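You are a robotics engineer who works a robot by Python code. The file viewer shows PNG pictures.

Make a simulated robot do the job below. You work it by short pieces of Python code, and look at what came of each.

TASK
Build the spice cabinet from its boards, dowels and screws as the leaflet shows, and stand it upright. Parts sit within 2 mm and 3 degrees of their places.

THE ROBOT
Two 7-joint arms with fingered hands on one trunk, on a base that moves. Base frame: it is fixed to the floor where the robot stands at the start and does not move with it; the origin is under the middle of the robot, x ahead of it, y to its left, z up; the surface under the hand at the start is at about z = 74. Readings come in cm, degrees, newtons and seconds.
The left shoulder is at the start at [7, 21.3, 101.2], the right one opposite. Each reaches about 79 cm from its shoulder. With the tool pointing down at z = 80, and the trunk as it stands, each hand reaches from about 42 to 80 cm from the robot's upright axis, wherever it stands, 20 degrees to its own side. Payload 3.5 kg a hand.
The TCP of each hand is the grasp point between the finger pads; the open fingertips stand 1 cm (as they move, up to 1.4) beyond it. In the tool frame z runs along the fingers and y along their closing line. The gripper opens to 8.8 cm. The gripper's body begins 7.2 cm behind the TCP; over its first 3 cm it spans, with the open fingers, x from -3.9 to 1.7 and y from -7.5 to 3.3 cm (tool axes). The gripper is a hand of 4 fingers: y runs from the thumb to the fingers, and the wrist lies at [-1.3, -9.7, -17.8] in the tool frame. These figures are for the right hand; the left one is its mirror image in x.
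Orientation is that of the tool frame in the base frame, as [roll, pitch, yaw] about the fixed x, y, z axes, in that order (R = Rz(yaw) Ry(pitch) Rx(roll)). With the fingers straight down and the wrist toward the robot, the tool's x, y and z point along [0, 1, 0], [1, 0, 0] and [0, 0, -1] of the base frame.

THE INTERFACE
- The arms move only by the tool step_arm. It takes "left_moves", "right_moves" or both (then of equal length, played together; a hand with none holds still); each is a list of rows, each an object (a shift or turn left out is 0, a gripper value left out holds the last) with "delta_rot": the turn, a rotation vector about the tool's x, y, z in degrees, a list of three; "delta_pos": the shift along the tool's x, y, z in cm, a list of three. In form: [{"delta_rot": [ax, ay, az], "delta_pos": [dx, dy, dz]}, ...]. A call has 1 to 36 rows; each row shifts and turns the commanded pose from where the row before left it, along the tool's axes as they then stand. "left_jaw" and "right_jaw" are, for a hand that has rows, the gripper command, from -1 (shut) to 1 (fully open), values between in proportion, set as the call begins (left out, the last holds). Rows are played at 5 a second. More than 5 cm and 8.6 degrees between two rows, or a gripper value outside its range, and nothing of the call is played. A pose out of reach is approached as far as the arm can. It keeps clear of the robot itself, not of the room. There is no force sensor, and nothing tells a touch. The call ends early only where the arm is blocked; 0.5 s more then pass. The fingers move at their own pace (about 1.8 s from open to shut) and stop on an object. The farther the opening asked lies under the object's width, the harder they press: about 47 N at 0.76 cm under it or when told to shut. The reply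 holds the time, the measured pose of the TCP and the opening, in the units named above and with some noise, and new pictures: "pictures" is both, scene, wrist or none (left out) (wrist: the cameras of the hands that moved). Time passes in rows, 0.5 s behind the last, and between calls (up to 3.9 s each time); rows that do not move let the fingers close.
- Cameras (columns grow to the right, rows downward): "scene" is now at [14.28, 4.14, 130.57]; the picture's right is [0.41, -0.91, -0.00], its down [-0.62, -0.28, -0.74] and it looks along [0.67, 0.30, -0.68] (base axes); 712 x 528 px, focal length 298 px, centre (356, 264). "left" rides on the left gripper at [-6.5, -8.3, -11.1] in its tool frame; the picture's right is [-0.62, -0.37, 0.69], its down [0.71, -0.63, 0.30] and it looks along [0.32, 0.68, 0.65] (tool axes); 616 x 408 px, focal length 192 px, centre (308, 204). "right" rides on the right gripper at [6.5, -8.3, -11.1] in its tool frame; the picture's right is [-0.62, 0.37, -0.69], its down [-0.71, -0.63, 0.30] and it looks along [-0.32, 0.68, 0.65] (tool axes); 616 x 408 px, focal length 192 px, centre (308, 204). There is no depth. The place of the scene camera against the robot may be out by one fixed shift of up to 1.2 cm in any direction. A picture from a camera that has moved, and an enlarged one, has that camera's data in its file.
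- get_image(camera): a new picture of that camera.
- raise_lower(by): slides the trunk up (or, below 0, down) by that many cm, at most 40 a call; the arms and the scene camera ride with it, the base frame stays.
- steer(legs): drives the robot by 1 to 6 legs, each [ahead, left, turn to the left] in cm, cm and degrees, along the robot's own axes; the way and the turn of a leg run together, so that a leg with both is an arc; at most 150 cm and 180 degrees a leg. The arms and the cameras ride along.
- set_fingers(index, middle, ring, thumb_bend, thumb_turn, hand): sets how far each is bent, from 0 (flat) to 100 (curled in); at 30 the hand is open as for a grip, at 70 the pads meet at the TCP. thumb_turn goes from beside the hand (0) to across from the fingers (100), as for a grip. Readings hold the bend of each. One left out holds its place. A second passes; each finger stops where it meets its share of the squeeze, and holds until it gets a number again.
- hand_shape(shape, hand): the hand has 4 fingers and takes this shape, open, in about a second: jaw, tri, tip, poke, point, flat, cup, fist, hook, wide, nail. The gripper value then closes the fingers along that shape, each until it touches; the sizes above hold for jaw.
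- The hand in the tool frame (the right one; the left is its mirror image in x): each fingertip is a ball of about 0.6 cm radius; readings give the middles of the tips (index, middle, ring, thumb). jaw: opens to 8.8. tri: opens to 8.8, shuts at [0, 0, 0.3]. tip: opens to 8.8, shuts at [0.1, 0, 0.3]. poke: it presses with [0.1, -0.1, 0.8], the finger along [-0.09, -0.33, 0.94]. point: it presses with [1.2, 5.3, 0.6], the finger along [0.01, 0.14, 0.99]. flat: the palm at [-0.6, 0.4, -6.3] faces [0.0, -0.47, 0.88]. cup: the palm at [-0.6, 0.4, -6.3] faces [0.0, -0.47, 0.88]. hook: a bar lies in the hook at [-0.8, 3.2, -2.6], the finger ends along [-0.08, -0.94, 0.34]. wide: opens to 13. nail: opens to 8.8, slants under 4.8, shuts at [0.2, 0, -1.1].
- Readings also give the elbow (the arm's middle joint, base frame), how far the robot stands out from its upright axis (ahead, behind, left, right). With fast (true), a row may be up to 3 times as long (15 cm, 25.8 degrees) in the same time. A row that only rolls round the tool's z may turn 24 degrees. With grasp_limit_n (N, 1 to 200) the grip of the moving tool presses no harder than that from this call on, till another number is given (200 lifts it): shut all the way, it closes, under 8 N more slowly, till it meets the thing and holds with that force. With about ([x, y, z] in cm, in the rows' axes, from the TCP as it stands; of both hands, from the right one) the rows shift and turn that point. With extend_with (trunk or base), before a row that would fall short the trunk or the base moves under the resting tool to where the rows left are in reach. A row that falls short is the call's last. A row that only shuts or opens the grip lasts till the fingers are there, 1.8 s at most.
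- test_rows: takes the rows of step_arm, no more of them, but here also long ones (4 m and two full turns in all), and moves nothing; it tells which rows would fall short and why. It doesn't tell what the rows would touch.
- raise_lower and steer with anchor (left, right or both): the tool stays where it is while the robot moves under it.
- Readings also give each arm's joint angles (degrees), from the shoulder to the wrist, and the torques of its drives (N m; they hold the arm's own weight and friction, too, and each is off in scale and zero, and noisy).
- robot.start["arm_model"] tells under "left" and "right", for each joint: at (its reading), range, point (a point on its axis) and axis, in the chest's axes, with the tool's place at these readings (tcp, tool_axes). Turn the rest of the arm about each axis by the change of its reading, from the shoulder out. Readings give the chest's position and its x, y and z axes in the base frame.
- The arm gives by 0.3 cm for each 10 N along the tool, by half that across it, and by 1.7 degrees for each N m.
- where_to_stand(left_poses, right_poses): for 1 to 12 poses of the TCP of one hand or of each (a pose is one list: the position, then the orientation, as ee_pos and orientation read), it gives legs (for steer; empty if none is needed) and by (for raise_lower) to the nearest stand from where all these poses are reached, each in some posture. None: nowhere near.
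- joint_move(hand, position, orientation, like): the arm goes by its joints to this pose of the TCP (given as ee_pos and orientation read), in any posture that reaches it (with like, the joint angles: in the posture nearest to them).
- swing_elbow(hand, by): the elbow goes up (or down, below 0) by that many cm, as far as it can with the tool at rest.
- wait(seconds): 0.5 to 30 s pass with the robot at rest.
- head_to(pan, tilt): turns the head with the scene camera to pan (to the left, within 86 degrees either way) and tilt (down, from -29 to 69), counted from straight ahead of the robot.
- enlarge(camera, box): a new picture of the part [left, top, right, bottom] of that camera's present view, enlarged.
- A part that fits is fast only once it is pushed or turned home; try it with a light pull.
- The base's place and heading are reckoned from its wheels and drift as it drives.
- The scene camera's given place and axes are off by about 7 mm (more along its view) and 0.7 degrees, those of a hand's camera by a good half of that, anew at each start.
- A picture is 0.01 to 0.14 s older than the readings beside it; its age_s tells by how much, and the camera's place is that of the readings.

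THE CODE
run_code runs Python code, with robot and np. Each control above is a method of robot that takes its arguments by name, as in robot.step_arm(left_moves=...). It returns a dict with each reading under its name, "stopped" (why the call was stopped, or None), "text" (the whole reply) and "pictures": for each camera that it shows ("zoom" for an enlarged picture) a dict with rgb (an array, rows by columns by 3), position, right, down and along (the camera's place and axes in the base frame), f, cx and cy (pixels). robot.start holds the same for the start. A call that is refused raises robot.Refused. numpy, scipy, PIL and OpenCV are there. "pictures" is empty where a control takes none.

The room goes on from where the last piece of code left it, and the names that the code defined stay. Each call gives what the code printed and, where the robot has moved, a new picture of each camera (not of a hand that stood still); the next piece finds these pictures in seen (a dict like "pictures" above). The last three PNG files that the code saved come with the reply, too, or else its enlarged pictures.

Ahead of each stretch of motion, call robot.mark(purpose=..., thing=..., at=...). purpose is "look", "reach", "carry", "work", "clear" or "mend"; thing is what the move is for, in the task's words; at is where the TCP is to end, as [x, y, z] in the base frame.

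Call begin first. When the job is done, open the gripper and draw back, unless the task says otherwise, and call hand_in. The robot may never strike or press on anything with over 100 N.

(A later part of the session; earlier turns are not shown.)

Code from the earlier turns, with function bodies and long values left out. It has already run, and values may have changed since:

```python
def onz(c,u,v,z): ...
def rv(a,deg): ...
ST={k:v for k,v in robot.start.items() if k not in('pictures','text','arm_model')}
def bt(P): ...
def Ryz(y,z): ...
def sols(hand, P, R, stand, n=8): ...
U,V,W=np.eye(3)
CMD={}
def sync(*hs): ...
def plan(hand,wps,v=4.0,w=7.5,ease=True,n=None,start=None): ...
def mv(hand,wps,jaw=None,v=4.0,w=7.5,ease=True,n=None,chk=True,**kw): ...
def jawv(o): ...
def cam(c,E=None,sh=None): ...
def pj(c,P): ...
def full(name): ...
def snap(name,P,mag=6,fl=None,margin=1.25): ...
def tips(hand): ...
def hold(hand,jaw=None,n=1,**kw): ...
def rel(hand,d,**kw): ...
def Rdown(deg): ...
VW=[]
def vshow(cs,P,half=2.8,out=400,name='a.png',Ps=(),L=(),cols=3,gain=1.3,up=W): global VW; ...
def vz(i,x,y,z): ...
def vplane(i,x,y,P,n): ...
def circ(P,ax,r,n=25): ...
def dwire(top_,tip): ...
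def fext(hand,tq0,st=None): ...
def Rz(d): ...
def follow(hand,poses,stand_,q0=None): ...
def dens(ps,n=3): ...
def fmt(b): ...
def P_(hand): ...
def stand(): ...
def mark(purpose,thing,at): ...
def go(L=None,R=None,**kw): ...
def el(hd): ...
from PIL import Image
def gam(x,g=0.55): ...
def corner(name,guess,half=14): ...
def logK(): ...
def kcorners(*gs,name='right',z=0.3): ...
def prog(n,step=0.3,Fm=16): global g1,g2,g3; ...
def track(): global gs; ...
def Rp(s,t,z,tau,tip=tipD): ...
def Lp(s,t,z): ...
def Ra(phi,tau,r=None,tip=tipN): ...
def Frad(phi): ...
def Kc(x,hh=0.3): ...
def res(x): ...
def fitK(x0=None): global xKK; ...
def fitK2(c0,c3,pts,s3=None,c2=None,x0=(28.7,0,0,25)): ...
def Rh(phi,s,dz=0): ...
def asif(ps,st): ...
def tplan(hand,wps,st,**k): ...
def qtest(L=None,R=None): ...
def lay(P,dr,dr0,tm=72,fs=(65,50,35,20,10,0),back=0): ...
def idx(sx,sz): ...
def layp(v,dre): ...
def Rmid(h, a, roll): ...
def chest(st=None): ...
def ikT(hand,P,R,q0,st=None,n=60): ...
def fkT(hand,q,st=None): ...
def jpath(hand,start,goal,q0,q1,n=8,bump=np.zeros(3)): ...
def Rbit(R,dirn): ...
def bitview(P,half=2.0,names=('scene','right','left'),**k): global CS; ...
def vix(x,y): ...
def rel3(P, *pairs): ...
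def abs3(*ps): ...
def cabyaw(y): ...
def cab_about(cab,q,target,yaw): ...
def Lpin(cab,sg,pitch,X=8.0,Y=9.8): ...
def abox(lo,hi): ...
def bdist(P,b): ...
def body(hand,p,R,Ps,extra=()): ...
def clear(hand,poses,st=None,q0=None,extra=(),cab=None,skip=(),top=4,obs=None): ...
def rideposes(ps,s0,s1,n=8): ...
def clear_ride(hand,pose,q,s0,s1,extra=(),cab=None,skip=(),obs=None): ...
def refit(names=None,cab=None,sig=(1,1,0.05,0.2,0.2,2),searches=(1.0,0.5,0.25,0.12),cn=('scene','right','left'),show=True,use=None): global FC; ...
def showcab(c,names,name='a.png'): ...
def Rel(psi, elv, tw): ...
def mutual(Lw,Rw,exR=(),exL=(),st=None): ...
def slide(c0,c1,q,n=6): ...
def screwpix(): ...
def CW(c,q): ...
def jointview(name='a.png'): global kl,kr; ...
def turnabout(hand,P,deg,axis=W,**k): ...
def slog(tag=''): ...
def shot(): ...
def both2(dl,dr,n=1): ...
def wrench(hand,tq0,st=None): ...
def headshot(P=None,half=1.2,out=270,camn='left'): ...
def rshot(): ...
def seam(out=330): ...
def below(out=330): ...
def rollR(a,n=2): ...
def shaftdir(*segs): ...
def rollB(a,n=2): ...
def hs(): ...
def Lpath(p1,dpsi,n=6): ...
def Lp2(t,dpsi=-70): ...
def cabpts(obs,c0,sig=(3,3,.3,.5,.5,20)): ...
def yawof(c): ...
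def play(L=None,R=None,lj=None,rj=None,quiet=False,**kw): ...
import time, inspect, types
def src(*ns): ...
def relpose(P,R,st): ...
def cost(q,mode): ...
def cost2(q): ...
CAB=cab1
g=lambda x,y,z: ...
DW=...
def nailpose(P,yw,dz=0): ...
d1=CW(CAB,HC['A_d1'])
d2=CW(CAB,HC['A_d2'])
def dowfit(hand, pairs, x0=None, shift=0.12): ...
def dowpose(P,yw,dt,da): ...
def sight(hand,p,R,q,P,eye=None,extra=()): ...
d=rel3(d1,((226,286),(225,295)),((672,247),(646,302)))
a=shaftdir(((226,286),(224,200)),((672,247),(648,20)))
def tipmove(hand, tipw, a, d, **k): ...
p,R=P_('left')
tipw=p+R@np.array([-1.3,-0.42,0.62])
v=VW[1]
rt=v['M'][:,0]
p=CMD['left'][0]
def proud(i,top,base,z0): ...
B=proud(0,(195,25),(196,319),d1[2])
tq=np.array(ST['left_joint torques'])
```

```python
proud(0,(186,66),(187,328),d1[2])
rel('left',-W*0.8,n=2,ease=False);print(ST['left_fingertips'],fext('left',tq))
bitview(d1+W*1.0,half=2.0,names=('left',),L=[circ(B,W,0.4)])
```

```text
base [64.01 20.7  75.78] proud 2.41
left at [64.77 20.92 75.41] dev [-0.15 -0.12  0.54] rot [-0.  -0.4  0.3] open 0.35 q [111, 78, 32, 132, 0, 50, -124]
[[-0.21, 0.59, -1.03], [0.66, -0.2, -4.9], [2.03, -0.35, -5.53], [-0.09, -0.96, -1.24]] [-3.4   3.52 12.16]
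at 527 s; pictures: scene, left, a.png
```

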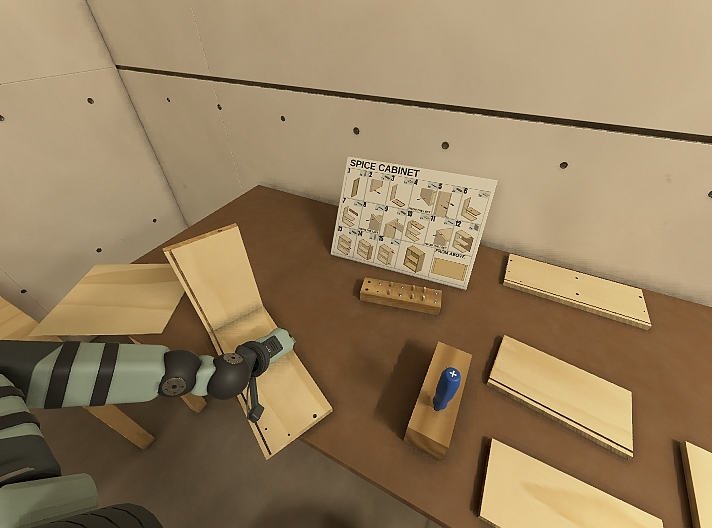

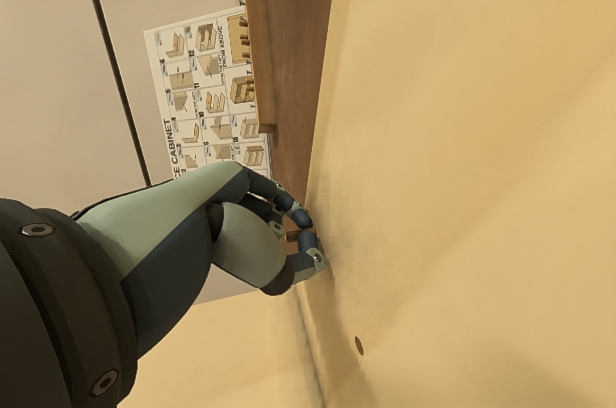

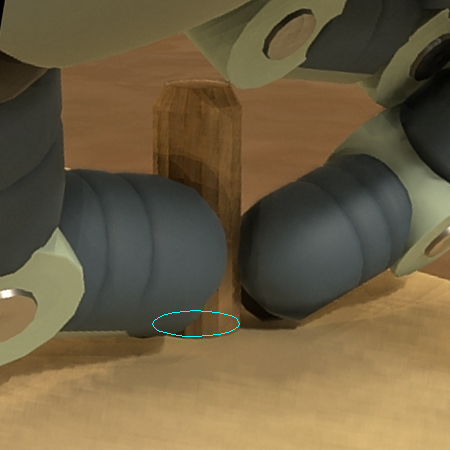

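```python
DOFF=np.array([0.1,0.14,0]);P0=DW['n2']+DOFF
mark('reach','dowel',nailpose(P0,-27)[0])
p,R=CMD['left'];play(L=[(p+W*0.5,R)],lj=jawv(1.9),quiet=True,grasp_limit_n=5)
hold('left',n=2,quiet=True)
tg=nailpose(P0,-27,2.0)
Lp_=plan('left',[p+W*3.5,(p+[4,-2,7],R),(tg[0]+[-2,1,4],tg[1]),tg],v=4);clear('left',Lp_);go(Lp_)
print(ST['left_fingertips'])
bitview(P0+W*0.5,half=3,names=('scene','left'),Ps=[P0,*tips('left')[[0,3]]])
```

```text
left ikerr 0.0 [(-0.9, 'rack', 'tcp', 10), (0.9, 'A', 'tcp', 0), (2.5, 'table', 'tcp', 0), (5.1, 'leaf', 'hand', 10)] q [98, 17, 57, 54, 30, -17, -73]
left at [91.2   4.7  78.69] dev [-0.01  0.05 -0.18] rot [0.  0.  0.3] open 1.92 q [99, 17, 55, 55, 29, -18, -72]
[[-0.26, 1.66, -1.02], [0.77, -0.4, -4.02], [2.12, -0.66, -4.59], [-0.14, -1.59, -1.11]]
at 532 s; pictures: scene, left, a.png
```

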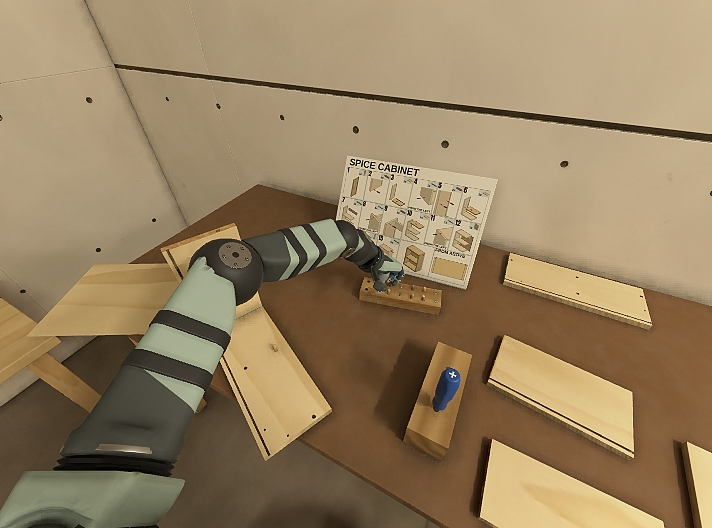

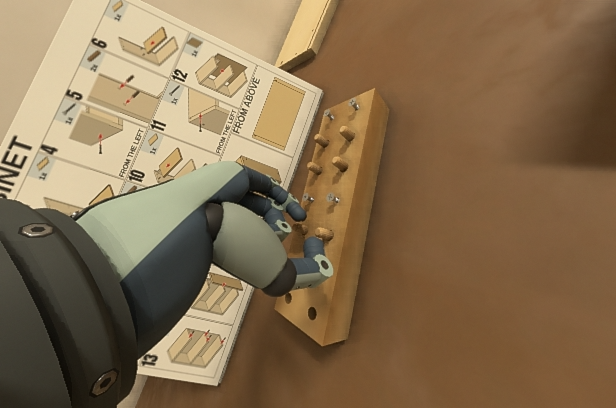

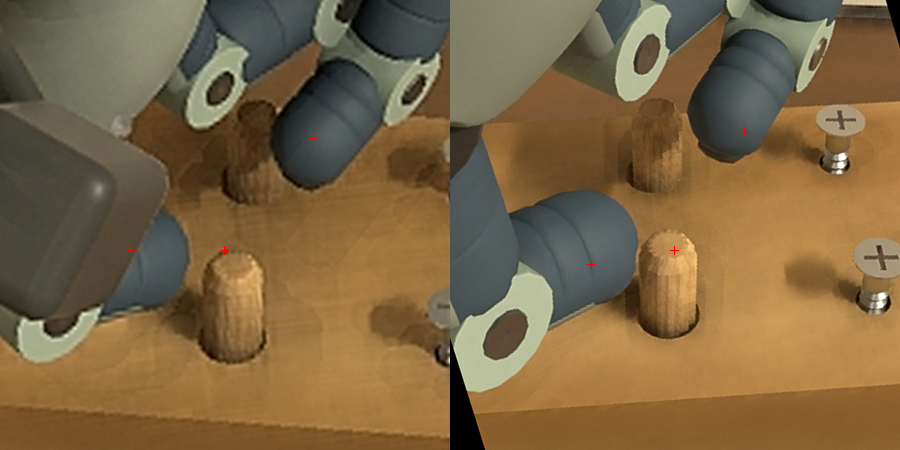

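```python
P0=DW['n2']+np.array([0.0,0.03,0])
tg=nailpose(P0,-27,0.25);mv('left',[(tg[0]+W*1.1,tg[1]),tg],v=1.0,quiet=True)
print(tips('left')[[0,3]].mean(0))
bitview(P0-W*0.3,half=2.2,names=('scene','left'),Ps=[P0,*tips('left')[[0,3]]],name='b.png')
hold('left',-1,n=1,grasp_limit_n=5,quiet=True);print(ST['left_fingertips'],ST['left_opening'])
mark('carry','dowel',d2+W*1.0)
rel('left',W*3.2,n=4,ease=False);print(ST['left_fingertips'])
p,R=P_('left');bitview(p+R@[0,-0.3,-0.3],half=2.2,names=('scene','left'),Ps=list(tips('left')[[0,3]]))
```

```text
[91.14  4.42 78.  ]
[[-0.47, 0.61, -0.99], [0.74, -0.39, -4.33], [2.03, -0.65, -5.0], [-0.24, -1.17, -1.14]] 0.29
left at [91.03  4.52 80.29] dev [-0.08 -0.02 -0.03] rot [-0.   0.1  0.3] open 0.25 q [102, 18, 55, 58, 30, -18, -70]
[[-0.39, 0.5, -1.04], [0.6, -0.27, -4.73], [2.12, -0.48, -5.31], [-0.24, -1.17, -1.14]]
at 536 s; pictures: scene, left, b.png, a.png
```

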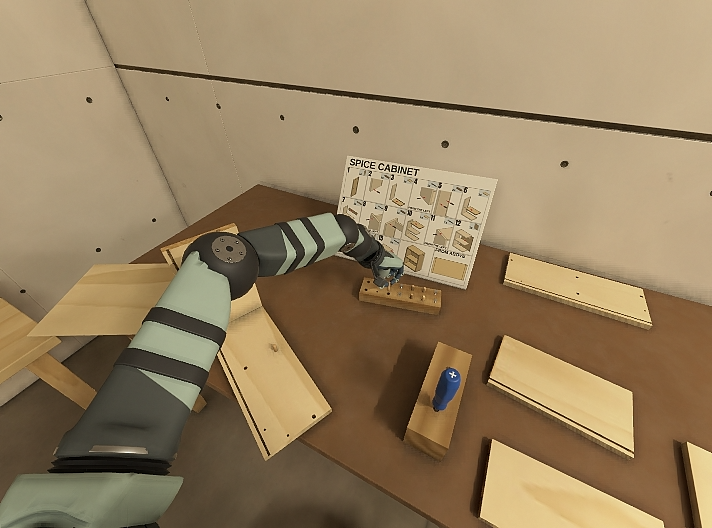

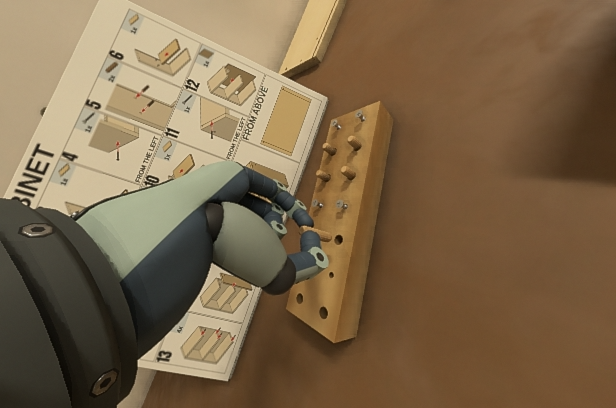

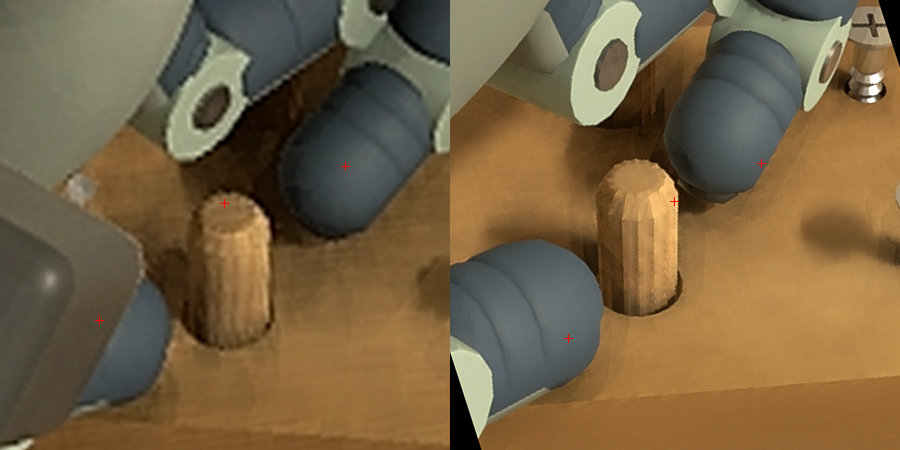

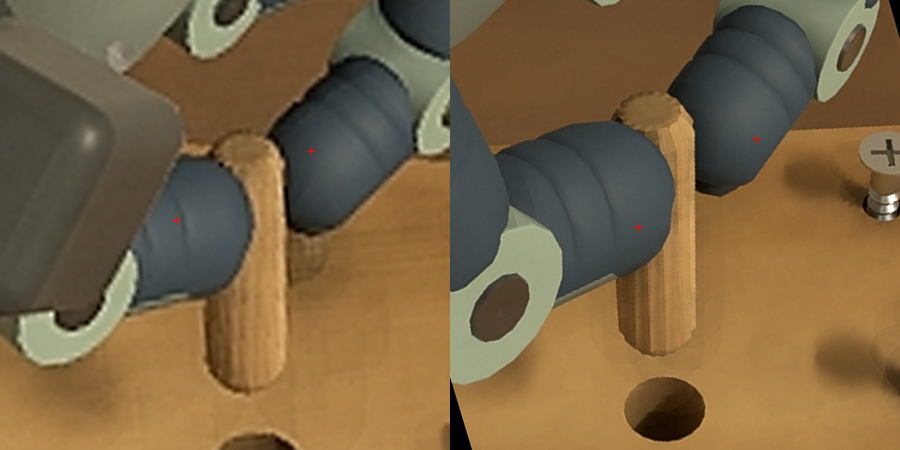

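```python
dt,da=dowfit('left',[((246,150),(246,370)),((648,110),(657,335))])
for yw in (-45,-35,-25,-10,0,15,30,50,70,90):
    tg=dowpose(d2+W*0.5,yw,dt,da);s=sols('left',*tg,stand(),n=6)
    if s: print(yw,s[0][0],s[0][1].astype(int).tolist(),sight('left',*tg,s[0][1],d2))
    else: print(yw,None)
```

```text
tip [-0.2  -0.5   1.06] axis [-0.03 -0.01  1.  ] tilt world 1.9 shifts [ 0.23  0.29 -0.23 -0.02] maxres 1.9
-45 30 [133, 28, -41, 114, -53, -14, -88] [(0.9, 'hand'), (1.2, 'th1')]
-35 26 [133, 26, -42, 118, -53, -6, -83] [(1.0, 'hand'), (1.1, 'th1')]
-25 22 [133, 25, -43, 122, -53, 2, -77] [(1.0, 'th1'), (1.0, 'hand')]
-10 16 [133, 21, -43, 128, -52, 14, -66] [(0.8, 'th1'), (1.1, 'hand')]
0 13 [132, 18, -43, 131, -51, 22, -57] [(0.6, 'th1'), (1.1, 'hand')]
15 9 [130, 11, -41, 135, -45, 33, -38] [(-0.1, 'cam'), (0.5, 'th1')]
30 7 [132, 4, -34, 137, -27, 39, -9] [(-0.4, 'cam'), (0.3, 'th1')]
50 7 [135, 4, -16, 137, 12, 35, 32] [(-0.4, 'th2'), (-0.3, 'th3')]
70 10 [134, 6, -3, 134, 35, 20, 60] [(-1.2, 'wrist'), (-0.6, 'th2')]
90 16 [132, 5, 2, 128, 42, 3, 77] [(0.1, 'palm2'), (0.2, 'palm')]
at 536 s; pictures: none, as the robot has not moved
```

```python
tg=dowpose(d2+W*0.7+np.array([0.1,0.25,0]),-25,dt,da);Lp_=plan('left',[CMD['left'][0]+[-6,1,3],(tg[0]+W*3.5+[1,-1.5,0],tg[1]),tg],v=3.5);clear('left',Lp_,obs={'dw1':abox(d1-[.4,.4,0],d1+[.4,.4,2.2])})
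go(Lp_);print(ST['left_fingertips'])
p,R=P_('left');bitview(d2+W*1.3,half=2.4,names=('scene','left'),L=dwire(p+R@(dt-3*da),p+R@dt)+[circ(d2,W,0.4)])
```

```text
left ikerr 0.0 [(0.8, 'A', 'tcp', 13), (1.6, 'rack', 'tcp', 0), (2.5, 'table', 'tcp', 13), (3.3, 'dw1', 'tcp', 9)] q [110, 99, 62, 122, 48, 0, -103]
left at [58.34 23.36 77.63] dev [ 0.04 -0.2   0.07] rot [ 0.2 -0.  -0.1] open 0.37 q [126, 100, 50, 123, 52, 1, -104]
[[-0.31, 0.4, -1.07], [0.63, -0.21, -4.46], [2.11, -0.53, -5.19], [-0.29, -1.07, -1.2]]
at 540 s; pictures: scene, left, a.png
```

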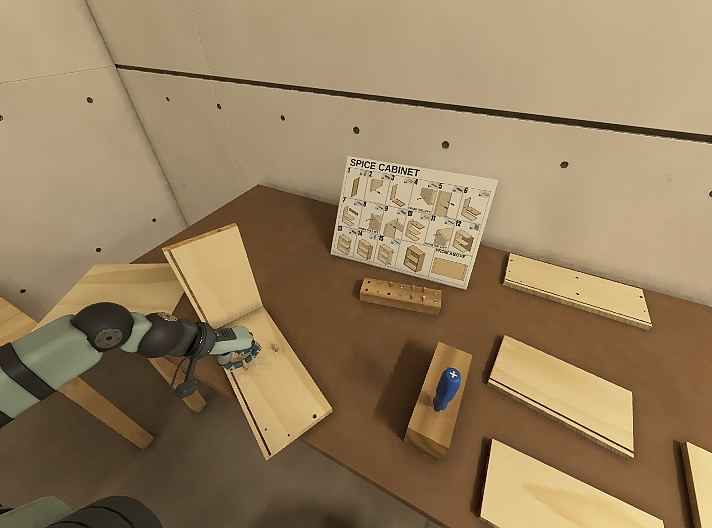

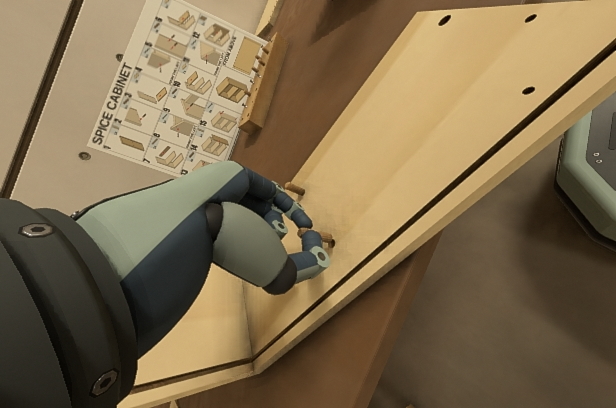

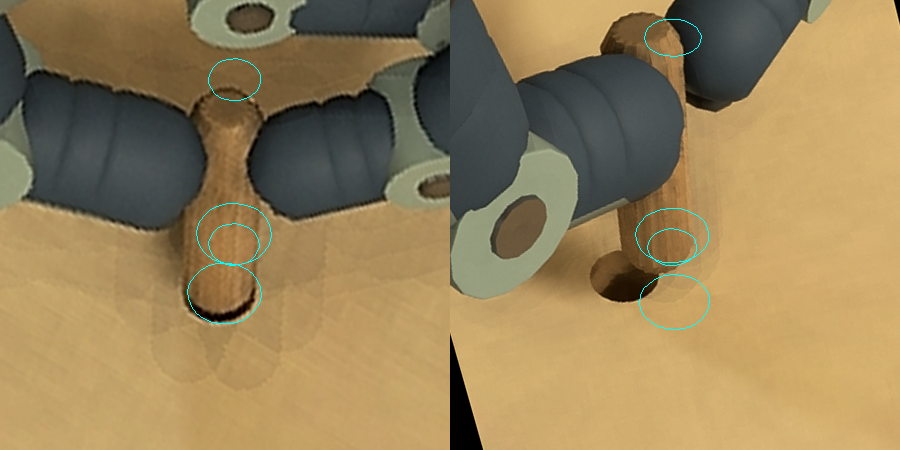

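```python
d=rel3(d2,((218,293),(220,294)),((658,255),(624,276)))
a=shaftdir(((218,293),(228,108)),((658,255),(640,30)))
p,R=P_('left');print(R.T@-a)
tipw=p+R@(np.array([-0.3,-0.35,-1.13])+2.2*(R.T@-a))
tipmove('left',tipw,a,d+W*0.3,n=3)
bitview(d2+W*1.0,half=2.0,names=('scene','left'),L=[circ(d2,W,0.4)])
```

```text
rel [ 0.25  0.44 -0.73] res [ 0.   -0.01  0.    0.01]
axis [0.07 0.07 1.  ] tilt 5.6
[-0.12 -0.05  0.99]
left at [58.48 23.66 77.32] dev [ 0.01 -0.27  0.13] rot [-0.   0.3 -0.1] open 0.37 q [125, 103, 49, 125, 49, 6, -108]
at 541 s; pictures: scene, left, a.png
```

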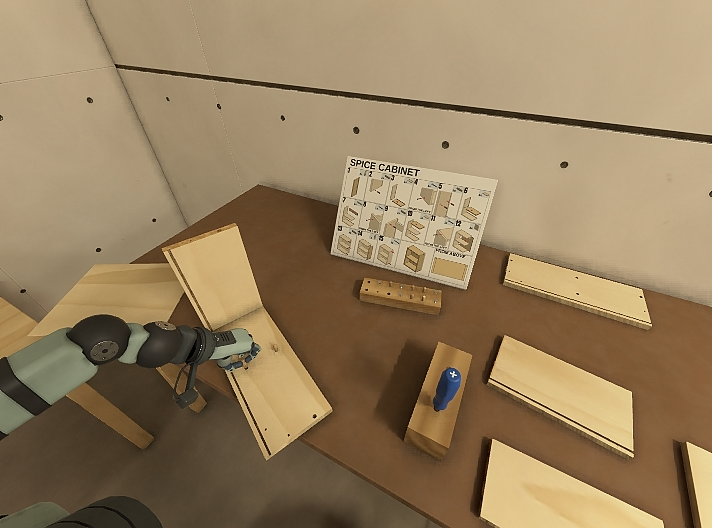

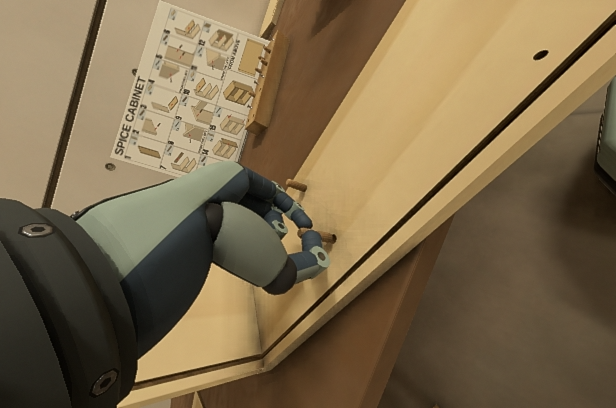

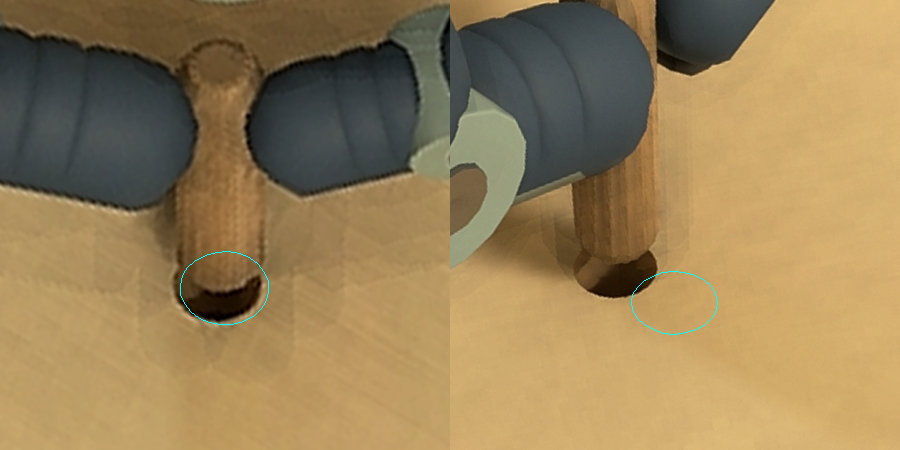

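```python
d=rel3(d2,((220,267),(219,285)),((618,244),(615,269)))
tq=np.array(ST['left_joint torques'])
mark('work','dowel',CMD['left'][0]-W*1.4)
rel('left',d*[1,1,0]-W*0.62,n=2,ease=False,quiet=True);print(fext('left',tq))
bitview(d2+W*1.0,half=2.0,names=('scene','left'),name='b.png')
if fext('left',tq)[2]<7:
    rel('left',-W*0.5,n=2,ease=False,grasp_limit_n=20,jaw=-1);print(fext('left',tq))
    rel('left',-W*0.75,n=2,ease=False);print(fext('left',tq))
bitview(d2+W*1.0,half=2.0,names=('scene','left'))
```

```text
rel [ 0.01  0.03 -0.33] res [-0.  0. -0. -0.]
[-0.74  0.91  2.64]
left at [58.55 23.94 76.34] dev [ 0.08 -0.02  0.27] rot [ 0.   0.2 -0. ] open 0.06 q [125, 103, 47, 124, 46, 7, -110]
[2.17 1.97 2.57]
left at [58.49 23.82 75.69] dev [ 0.02 -0.15  0.37] rot [-0.1  0.1 -0.1] open 0.02 q [124, 103, 45, 124, 44, 7, -111]
[ 1.21 -0.83  1.36]
at 543 s; pictures: scene, left, b.png, a.png
```

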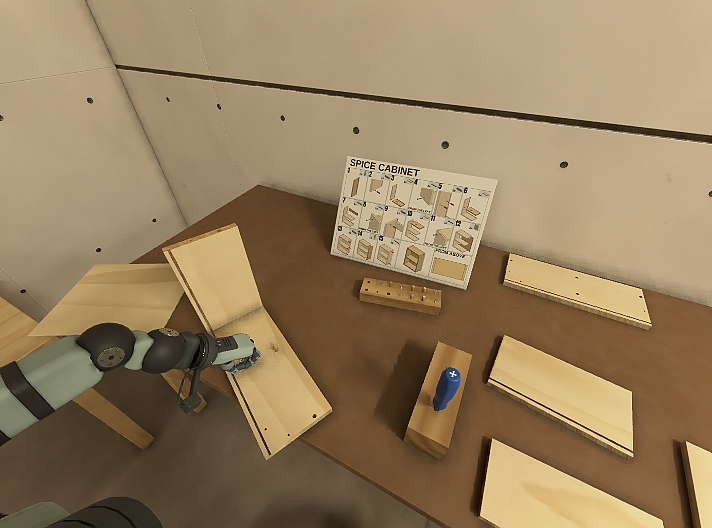

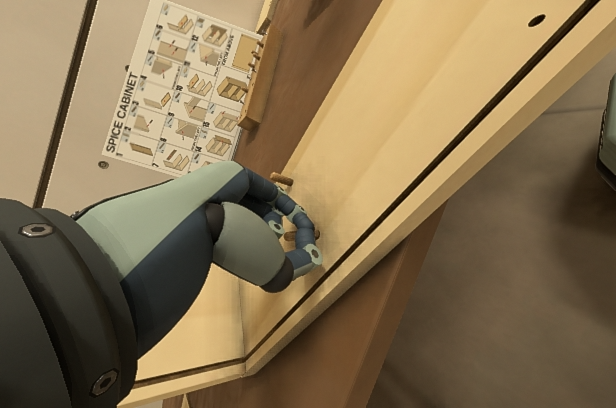

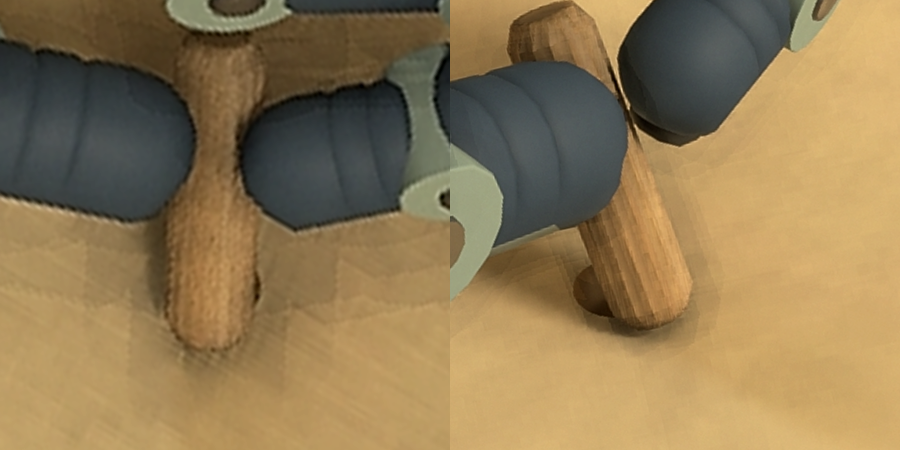

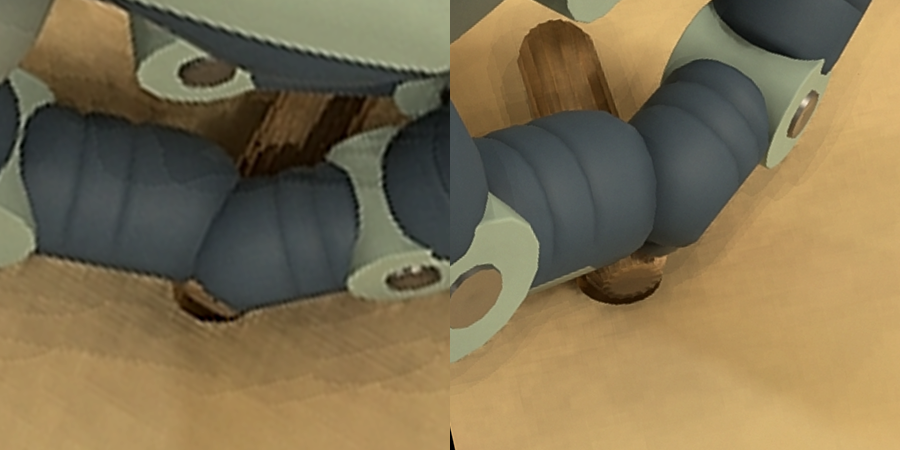

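```python
print(ST['left_fingertips'],tips('left'))
bitview(d2+W*0.8+V*0.8,half=3.2,names=('scene','left'))
vshow(CS,d2+W*0.8+V*0.8,half=3.0,out=700,gain=1.6)
```

```text
[[-0.36, 0.1, -1.18], [0.74, -0.2, -4.91], [2.09, -0.45, -5.45], [0.02, -0.57, -1.29]] [[58.32 23.35 76.82]
 [58.16 24.15 80.64]
 [58.44 25.43 81.32]
 [57.87 23.97 76.94]]
at 543 s; pictures: a.png
```

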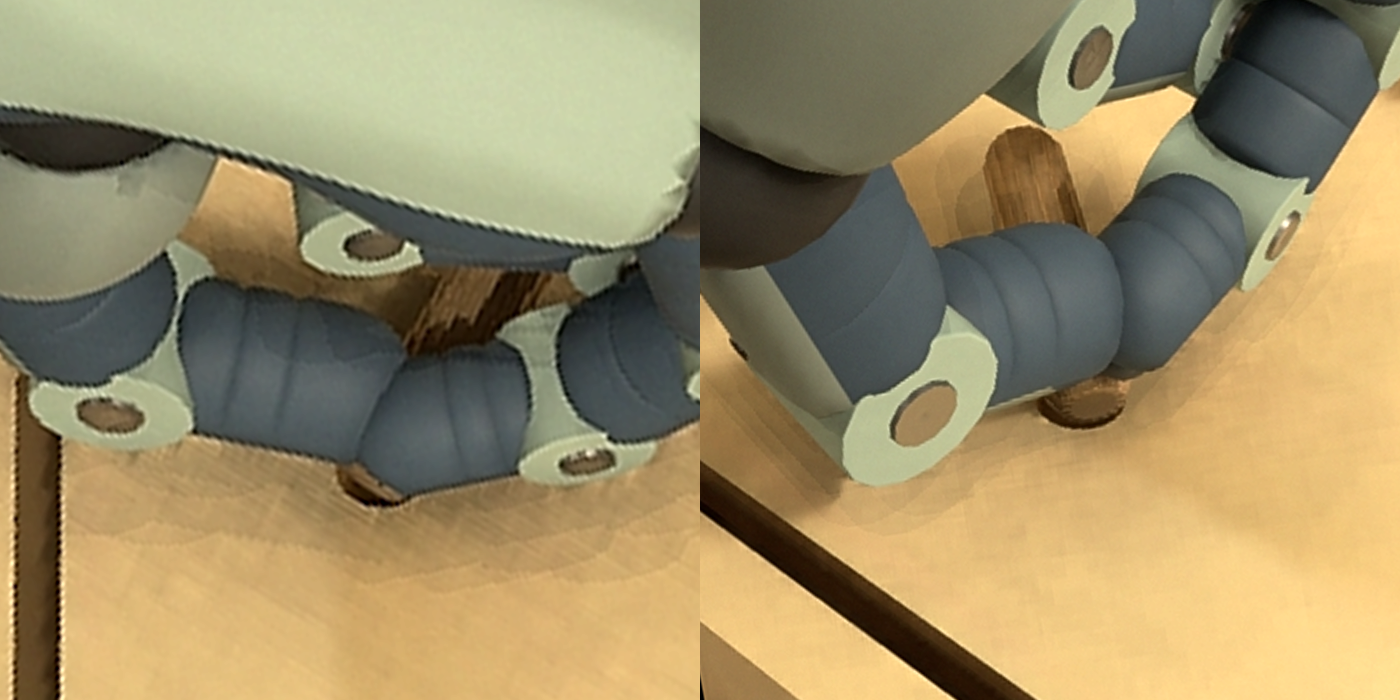

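```python
mark('mend','dowel',d2+[1.3,1.0,1.5])
p,R=CMD['left']
mv('left',[p+W*1.6],n=3,ease=False,quiet=True)
mv('left',[(np.array([59.3,24.5,77.6]),Rdown(-45))],jaw=jawv(1.9),n=4,grasp_limit_n=5)
bitview(d2+W*0.4+[1,0.8,0],half=3.0,names=('scene','left'));vshow(CS,d2+W*0.4+[1,0.8,0],half=3.0,out=700,gain=1.3,Ps=list(tips('left')[[0,3]]))
```

```text
left at [59.38 24.34 77.62] dev [ 0.08 -0.16  0.02] rot [0.1 0.2 0.3] open 1.87 q [125, 90, 48, 110, 52, -18, -121]
at 545 s; pictures: scene, left, a.png
```

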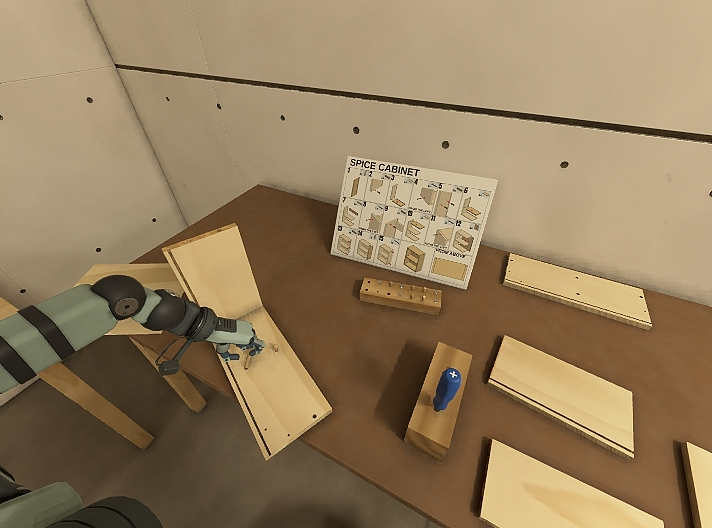

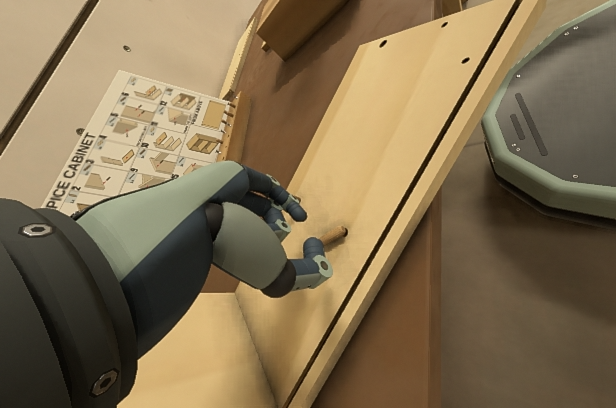

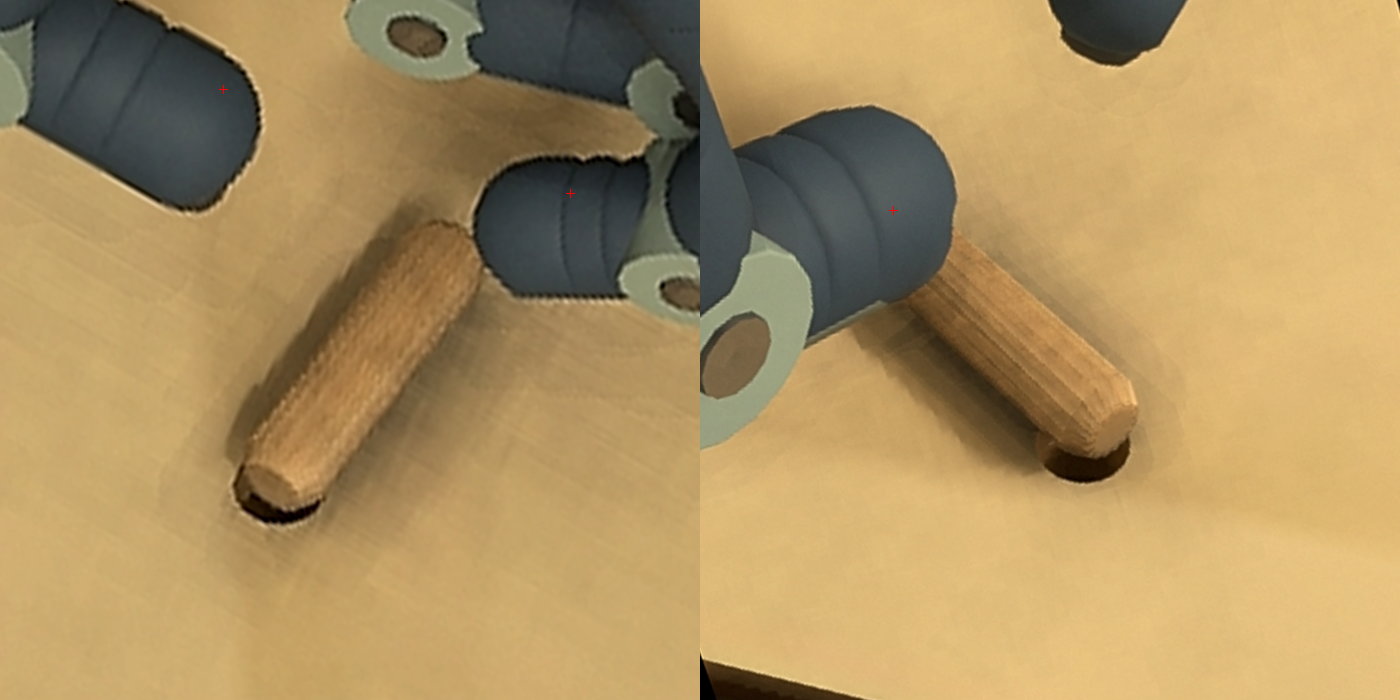

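```python
oS=np.array([29,-36]);oL=np.array([13,25])
E1=abs3(tuple(np.array([272,487])+oS),tuple(np.array([1113,428])+oL))
Hh=abs3(tuple(np.array([279,484])+oS),tuple(np.array([1083,447])+oL))
E2=vz(0,450+29,243-36,E1[2]);E3=vz(1,935+13,270+25,E1[2]);print(E1,E2,E3,Hh,np.linalg.norm(E2-E1))
az=np.degrees(np.arctan2(*(E2-E1)[[1,0]]));print(az,np.degrees(np.arctan2(*(E3-E1)[[1,0]])))
def sidepose(psi,P,tl=90):
    R=Rdown(psi-90);R=rv(R[:,1],-tl)@R if (rv(R[:,1],-tl)@R)[2,0]>0 else rv(R[:,1],tl)@R
    return (np.array(P)-R@np.array([-2.1,-0.3,-0.85]),R)
for psi in (-15,0,15,30,45):
    tg=sidepose(psi,Hh-W*0.3);s=sols('left',*tg,stand(),n=8);print(psi,tg[0],[(a,b.astype(int).tolist(),c.tolist()) for a,b,c in s][:2])
    if s: clear('left',[tg],q0=s[0][1])
```

```text
abs (array([57.93, 23.66, 75.69]), array([0.07, 0.07]))
abs (array([58.09, 23.9 , 75.28]), array([0.1, 0.1]))
[57.93 23.66 75.69] [60.55 25.32 75.69] [59.87 24.89 75.69] [58.09 23.9  75.28] 3.1013167702574598
32.156695385817805 32.19032250591011
-15 [58.84 23.39 77.08] [(23, [147, 115, 11, 90, 30, -65, 122], [21.0, 30.0, 94.0]), (3, [5, 82, 115, 87, -50, -62, 169], [26.0, 33.0, 99.0])]
left ikerr 0.0 [(-1.9, 'A', 'hand', 0), (-0.2, 'table', 'hand', 0), (9.0, 'bot', 'palm2', 0), (12.1, 'panel', 'wrist', 0)] q [146, 115, 11, 91, 30, -65, 122]
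0 [58.94 23.6  77.08] [(19, [137, 128, 23, 102, 25, -49, 127], [16.0, 26.0, 91.0]), (8, [10, 86, 101, 98, -58, -42, 164], [26.0, 33.0, 100.0])]
left ikerr 0.0 [(-1.9, 'A', 'hand', 0), (-0.2, 'table', 'hand', 0), (11.1, 'bot', 'palm', 0), (16.6, 'panel', 'cam', 0)] q [135, 127, 22, 102, 21, -49, 129]
15 [58.99 23.83 77.08] [(19, [128, 128, 17, 112, -3, -34, 135], [13.0, 25.0, 92.0]), (16, [11, 86, 94, 108, -64, -24, 156], [26.0, 33.0, 100.0])]
left ikerr 0.0 [(-1.9, 'A', 'hand', 0), (-0.2, 'table', 'hand', 0), (12.3, 'bot', 'tcp', 0), (20.0, 'panel', 'cam', 0)] q [126, 126, 16, 113, -6, -34, 137]
30 [58.98 24.07 77.08] [(25, [126, 120, -1, 119, -34, -16, 137], [15.0, 28.0, 94.0]), (17, [-20, -1, -125, 117, 67, -9, 109], [21.0, 5.0, 77.0])]
left ikerr 0.0 [(-1.9, 'A', 'hand', 0), (-0.2, 'table', 'hand', 0), (12.1, 'bot', 'tcp', 0), (22.8, 'panel', 'hand', 0)] q [126, 120, -1, 120, -34, -16, 137]
45 [58.91 24.29 77.08] [(20, [137, 124, -16, 124, -47, -2, 127], [16.0, 26.0, 91.0]), (6, [-17, -17, -123, 124, 60, 1, 102], [24.0, -3.0, 77.0])]
left ikerr 0.0 [(-2.0, 'A', 'palm', 0), (-0.2, 'table', 'hand', 0), (11.9, 'bot', 'tcp', 0), (23.1, 'panel', 'tcp', 0)] q [136, 124, -16, 125, -47, -2, 127]
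at 545 s; pictures: none, as the robot has not moved
```

```python
Hh=np.array([57.95,23.78,75.58]);pk=np.array([57.8,23.55,75.98])+Rz(32)@U*1.95
R0=Rdown(-58);pick=(pk-R0@np.array([-0.2,0,-0.85]),R0)
def pathab(psi,tl):
    tg=sidepose(psi,Hh-W*0.3,tl);mid=sidepose((32+psi)/2,Hh+W*5+[-1,0,0],45)
    return dens([pick,(pick[0]+W*4,R0),mid,(tg[0]+W*2,tg[1]),tg],3)
t0=time.time()
for st in (stand(),(10,0,10,105),(5,15,0,105),(0,10,0,95),(5,0,30,95),(0,-5,30,85),(0,20,-10,90),(5,-15,40,90),(-2,10,10,80)):
    for psi in (-15,10,35):
        print(np.round(st),psi,fmt(follow('left',pathab(psi,87),st)))
print(time.time()-t0)
```

```text
[ 27. -18.  10. 105.] -15 -1.5 q [78, 76, 22, 83, -80, -49, -171] el [32, 33, 101]
[ 27. -18.  10. 105.] 10 -7.8 q [93, 73, -5, 105, -83, -19, -171] el [33, 33, 103]
[ 27. -18.  10. 105.] 35 -15.5 q [64, 78, 30, 123, -83, 3, -171] el [31, 33, 100]
[ 10   0  10 105] -15 -2.3 q [89, 34, 8, 88, -80, -6, -171] el [35, 42, 102]
[ 10   0  10 105] 10 -8.4 q [87, 30, 10, 105, -83, 26, -171] el [36, 41, 101]
[ 10   0  10 105] 35 -2.4 q [101, -4, 13, 115, 28, 101, -73] el [43, 25, 108]
[  5  15   0 105] -15 -3.8 q [89, 19, 6, 94, -83, 19, -171] el [40, 46, 102]
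[  5  15   0 105] 10 -41.5 q [100, -20, 6, 108, 46, 99, -45] el [40, 26, 107]
[  5  15   0 105] 35 15.3 q [89, 7, 43, 105, 38, 99, -95] el [42, 38, 103]
[ 0 10  0 95] -15 2.7 q [109, 31, 8, 98, -69, 8, -169] el [32, 46, 101]
[ 0 10  0 95] 10 -1.5 q [110, 14, 1, 109, -81, 50, -171] el [35, 39, 102]
[ 0 10  0 95] 35 25.8 q [111, 12, 38, 113, 43, 84, -85] el [35, 36, 104]
[ 5  0 30 95] -15 17.1 q [97, 10, 22, 68, -67, -11, -152] el [24, 40, 96]
[ 5  0 30 95] 10 14.5 q [107, -1, 11, 91, -66, 32, -157] el [26, 35, 101]
[ 5  0 30 95] 35 9.8 q [116, -13, 18, 101, -32, 68, -130] el [28, 29, 105]
[ 0 -5 30 85] -15 None
[ 0 -5 30 85] 10 None
[ 0 -5 30 85] 35 None
[  0  20 -10  90] -15 -0.5 q [121, 28, 2, 114, -69, 23, -171] el [37, 49, 101]
[  0  20 -10  90] 10 1.0 q [121, 5, -3, 120, -83, 67, -171] el [37, 38, 103]
[  0  20 -10  90] 35 -1.0 q [123, -22, 24, 113, 83, 50, -13] el [32, 24, 103]
[  5 -15  40  90] -15 None
[  5 -15  40  90] 10 None
[  5 -15  40  90] 35 None
[-2 10 10 80] -15 23.2 q [127, 18, 13, 92, -58, 4, -144] el [24, 45, 95]
[-2 10 10 80] 10 26.3 q [137, 8, 14, 108, -40, 40, -135] el [22, 39, 100]
[-2 10 10 80] 35 27.2 q [127, 12, 52, 108, 33, 59, -105] el [25, 40, 97]
24.19496488571167
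at 545 s; pictures: none, as the robot has not moved
```

```python
c=snap('scene',np.array([[55,-24,74],[69,-24,76],[55,-28,74],[69,-28,76]]));cSh=c
Image.fromarray(gam(c['rgb'],0.7)).resize((1424,1056),Image.LANCZOS).save('a.png')
fl=full('left');print(pj(fl,np.array([[56,-25,75],[68,-25,75]])))
c2=snap('left',np.array([[55,-24,74],[69,-24,76],[55,-28,74],[69,-28,76]]));Image.fromarray(gam(c2['rgb'],0.7)).resize((1232,816),Image.LANCZOS).save('b.png')
```

```text
[[ 408.73 -123.76]
 [ 337.27  -39.56]]
at 545 s; pictures: a.png, b.png
```

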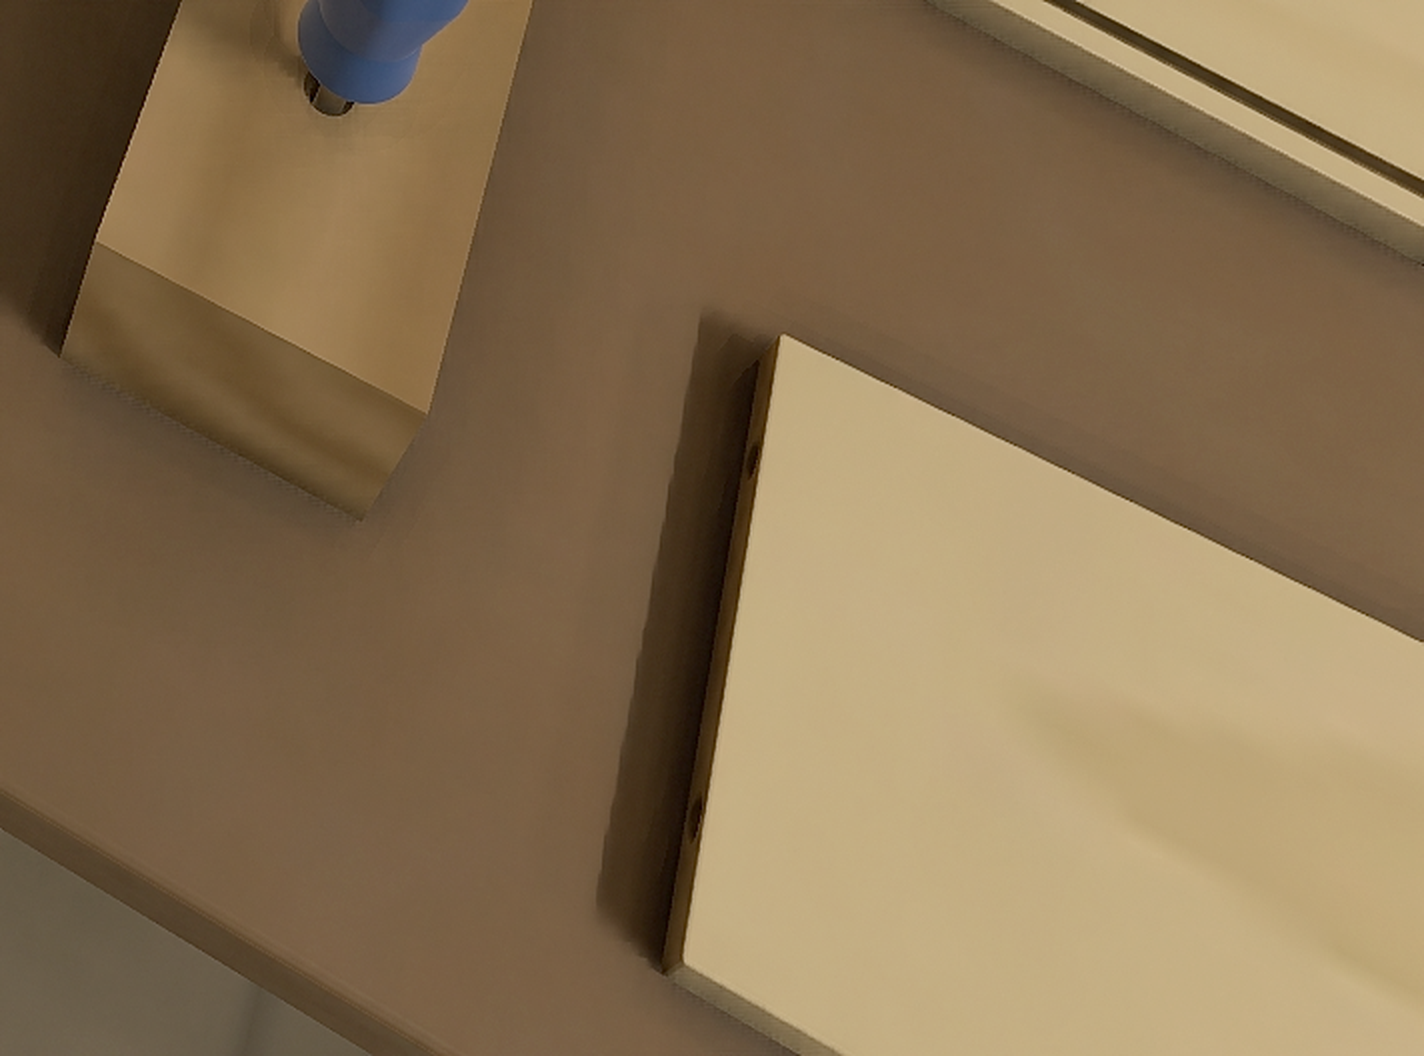

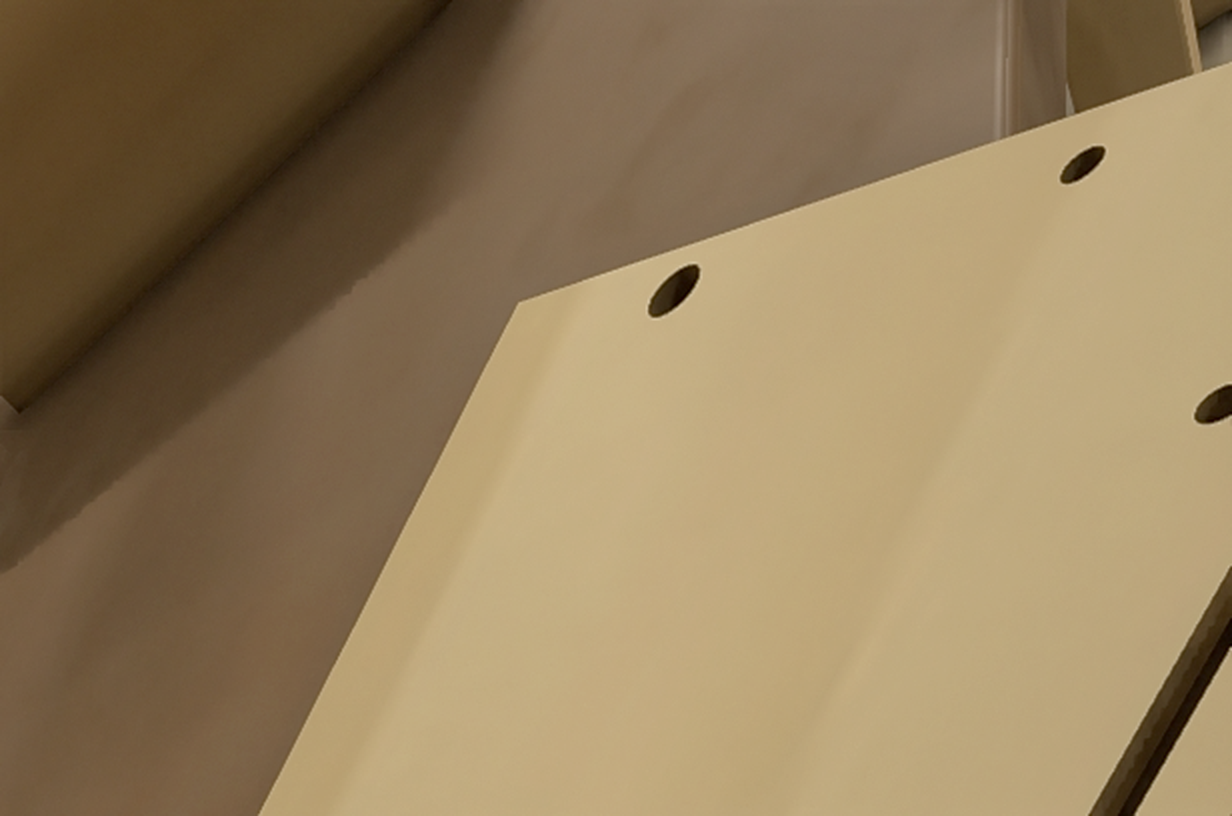

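```python
k=cam(cSh);g=lambda x,y,z:onz(k,(x+.5)/2-.5,(y+.5)/2-.5,z)
zt=75.72
c_far=g(782,333,zt);c_near=g(684,963,zt);h1=g(754,460,zt-.75);h2=g(697,819,zt-.75);e=(c_far-c_near);wS=np.linalg.norm(e);e/=wS
print(c_far,c_near,'w',wS,'h from near',(h2-c_near)@e,(h1-c_near)@e,'from far',(c_far-h1)@e,'az',np.degrees(np.arctan2(e[1],e[0])))
Sc=(c_far+c_near)/2+Rz(-90)@e*12.5;print(Sc);azS=np.degrees(np.arctan2(e[1],e[0]))
def shelfpath(cab,dz=3):
    Rp_=Rdown(azS);Rq=Ryz(-cab[1][:,1],-cab[1][:,2]);Pq=CW(cab,[12.5,6.54,15.77])
    return dens([(Sc*[1,1,0]+W*75.5,Rp_),(Sc*[1,1,0]+W*90,Rp_),(np.array([58,-15,108.]),Rz(-10)@rv(U,45)@Rp_),(Pq+W*8+[-2,-8,0],Rq),(Pq,Rq)],3)
sp=shelfpath(CAB)
for st in ((5,-5,25,105),(8,-12,25,105),(10,-20,25,105),(10,-25,20,105),(5,-15,20,105),(15,-25,15,105),(12,-12,20,105)):
    print(st,'dowel',[ (psi,(follow('left',pathab(psi,87)[6:],st) or [None])[0]) for psi in (-15,10)],'shelf',fmt(follow('left',sp,st)))
```

```text
[ 68.14 -26.03  75.72] [ 55.88 -26.2   75.72] w 12.257697335703966 h from near 2.6144734034389234 9.689796095730909 from far 2.567901239973058 az 0.8016519720430508
[ 62.18 -38.62  75.72]
(5, -5, 25, 105) dowel [(-15, np.float64(9.9)), (10, np.float64(9.9))] shelf None
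(8, -12, 25, 105) dowel [(-15, np.float64(10.9)), (10, np.float64(8.5))] shelf None
(10, -20, 25, 105) dowel [(-15, np.float64(8.7)), (10, np.float64(10.6))] shelf None
(10, -25, 20, 105) dowel [(-15, np.float64(8.6)), (10, np.float64(8.6))] shelf None
(5, -15, 20, 105) dowel [(-15, np.float64(14.7)), (10, np.float64(10.1))] shelf None
(15, -25, 15, 105) dowel [(-15, np.float64(14.9)), (10, np.float64(5.9))] shelf None
(12, -12, 20, 105) dowel [(-15, np.float64(10.1)), (10, np.float64(-1.8))] shelf None
at 545 s; pictures: none, as the robot has not moved
```

```python
sync('left');R0=Rdown(-58);NM=np.array([-0.2,0,-1.1])
tg=(np.array([pk[0],pk[1],76.25+0.45])-R0@NM,R0)
mv('left',[(tg[0]+W*1.0,R0),tg],v=1.0);print(tips('left')[[0,3]])
bitview(pk,half=2.6,names=('scene','left'));vshow(CS,pk,half=2.6,out=600,Ps=list(tips('left')[[0,3]]))
```

```text
left at [59.64 24.55 75.72] dev [ 0.01 -0.13  0.12] rot [-0.2 -0.1 -0.4] open 1.87 q [120, 82, 44, 101, 48, -28, -134]
[[60.21 23.23 76.76]
 [58.67 25.89 76.83]]
at 547 s; pictures: scene, left, a.png
```

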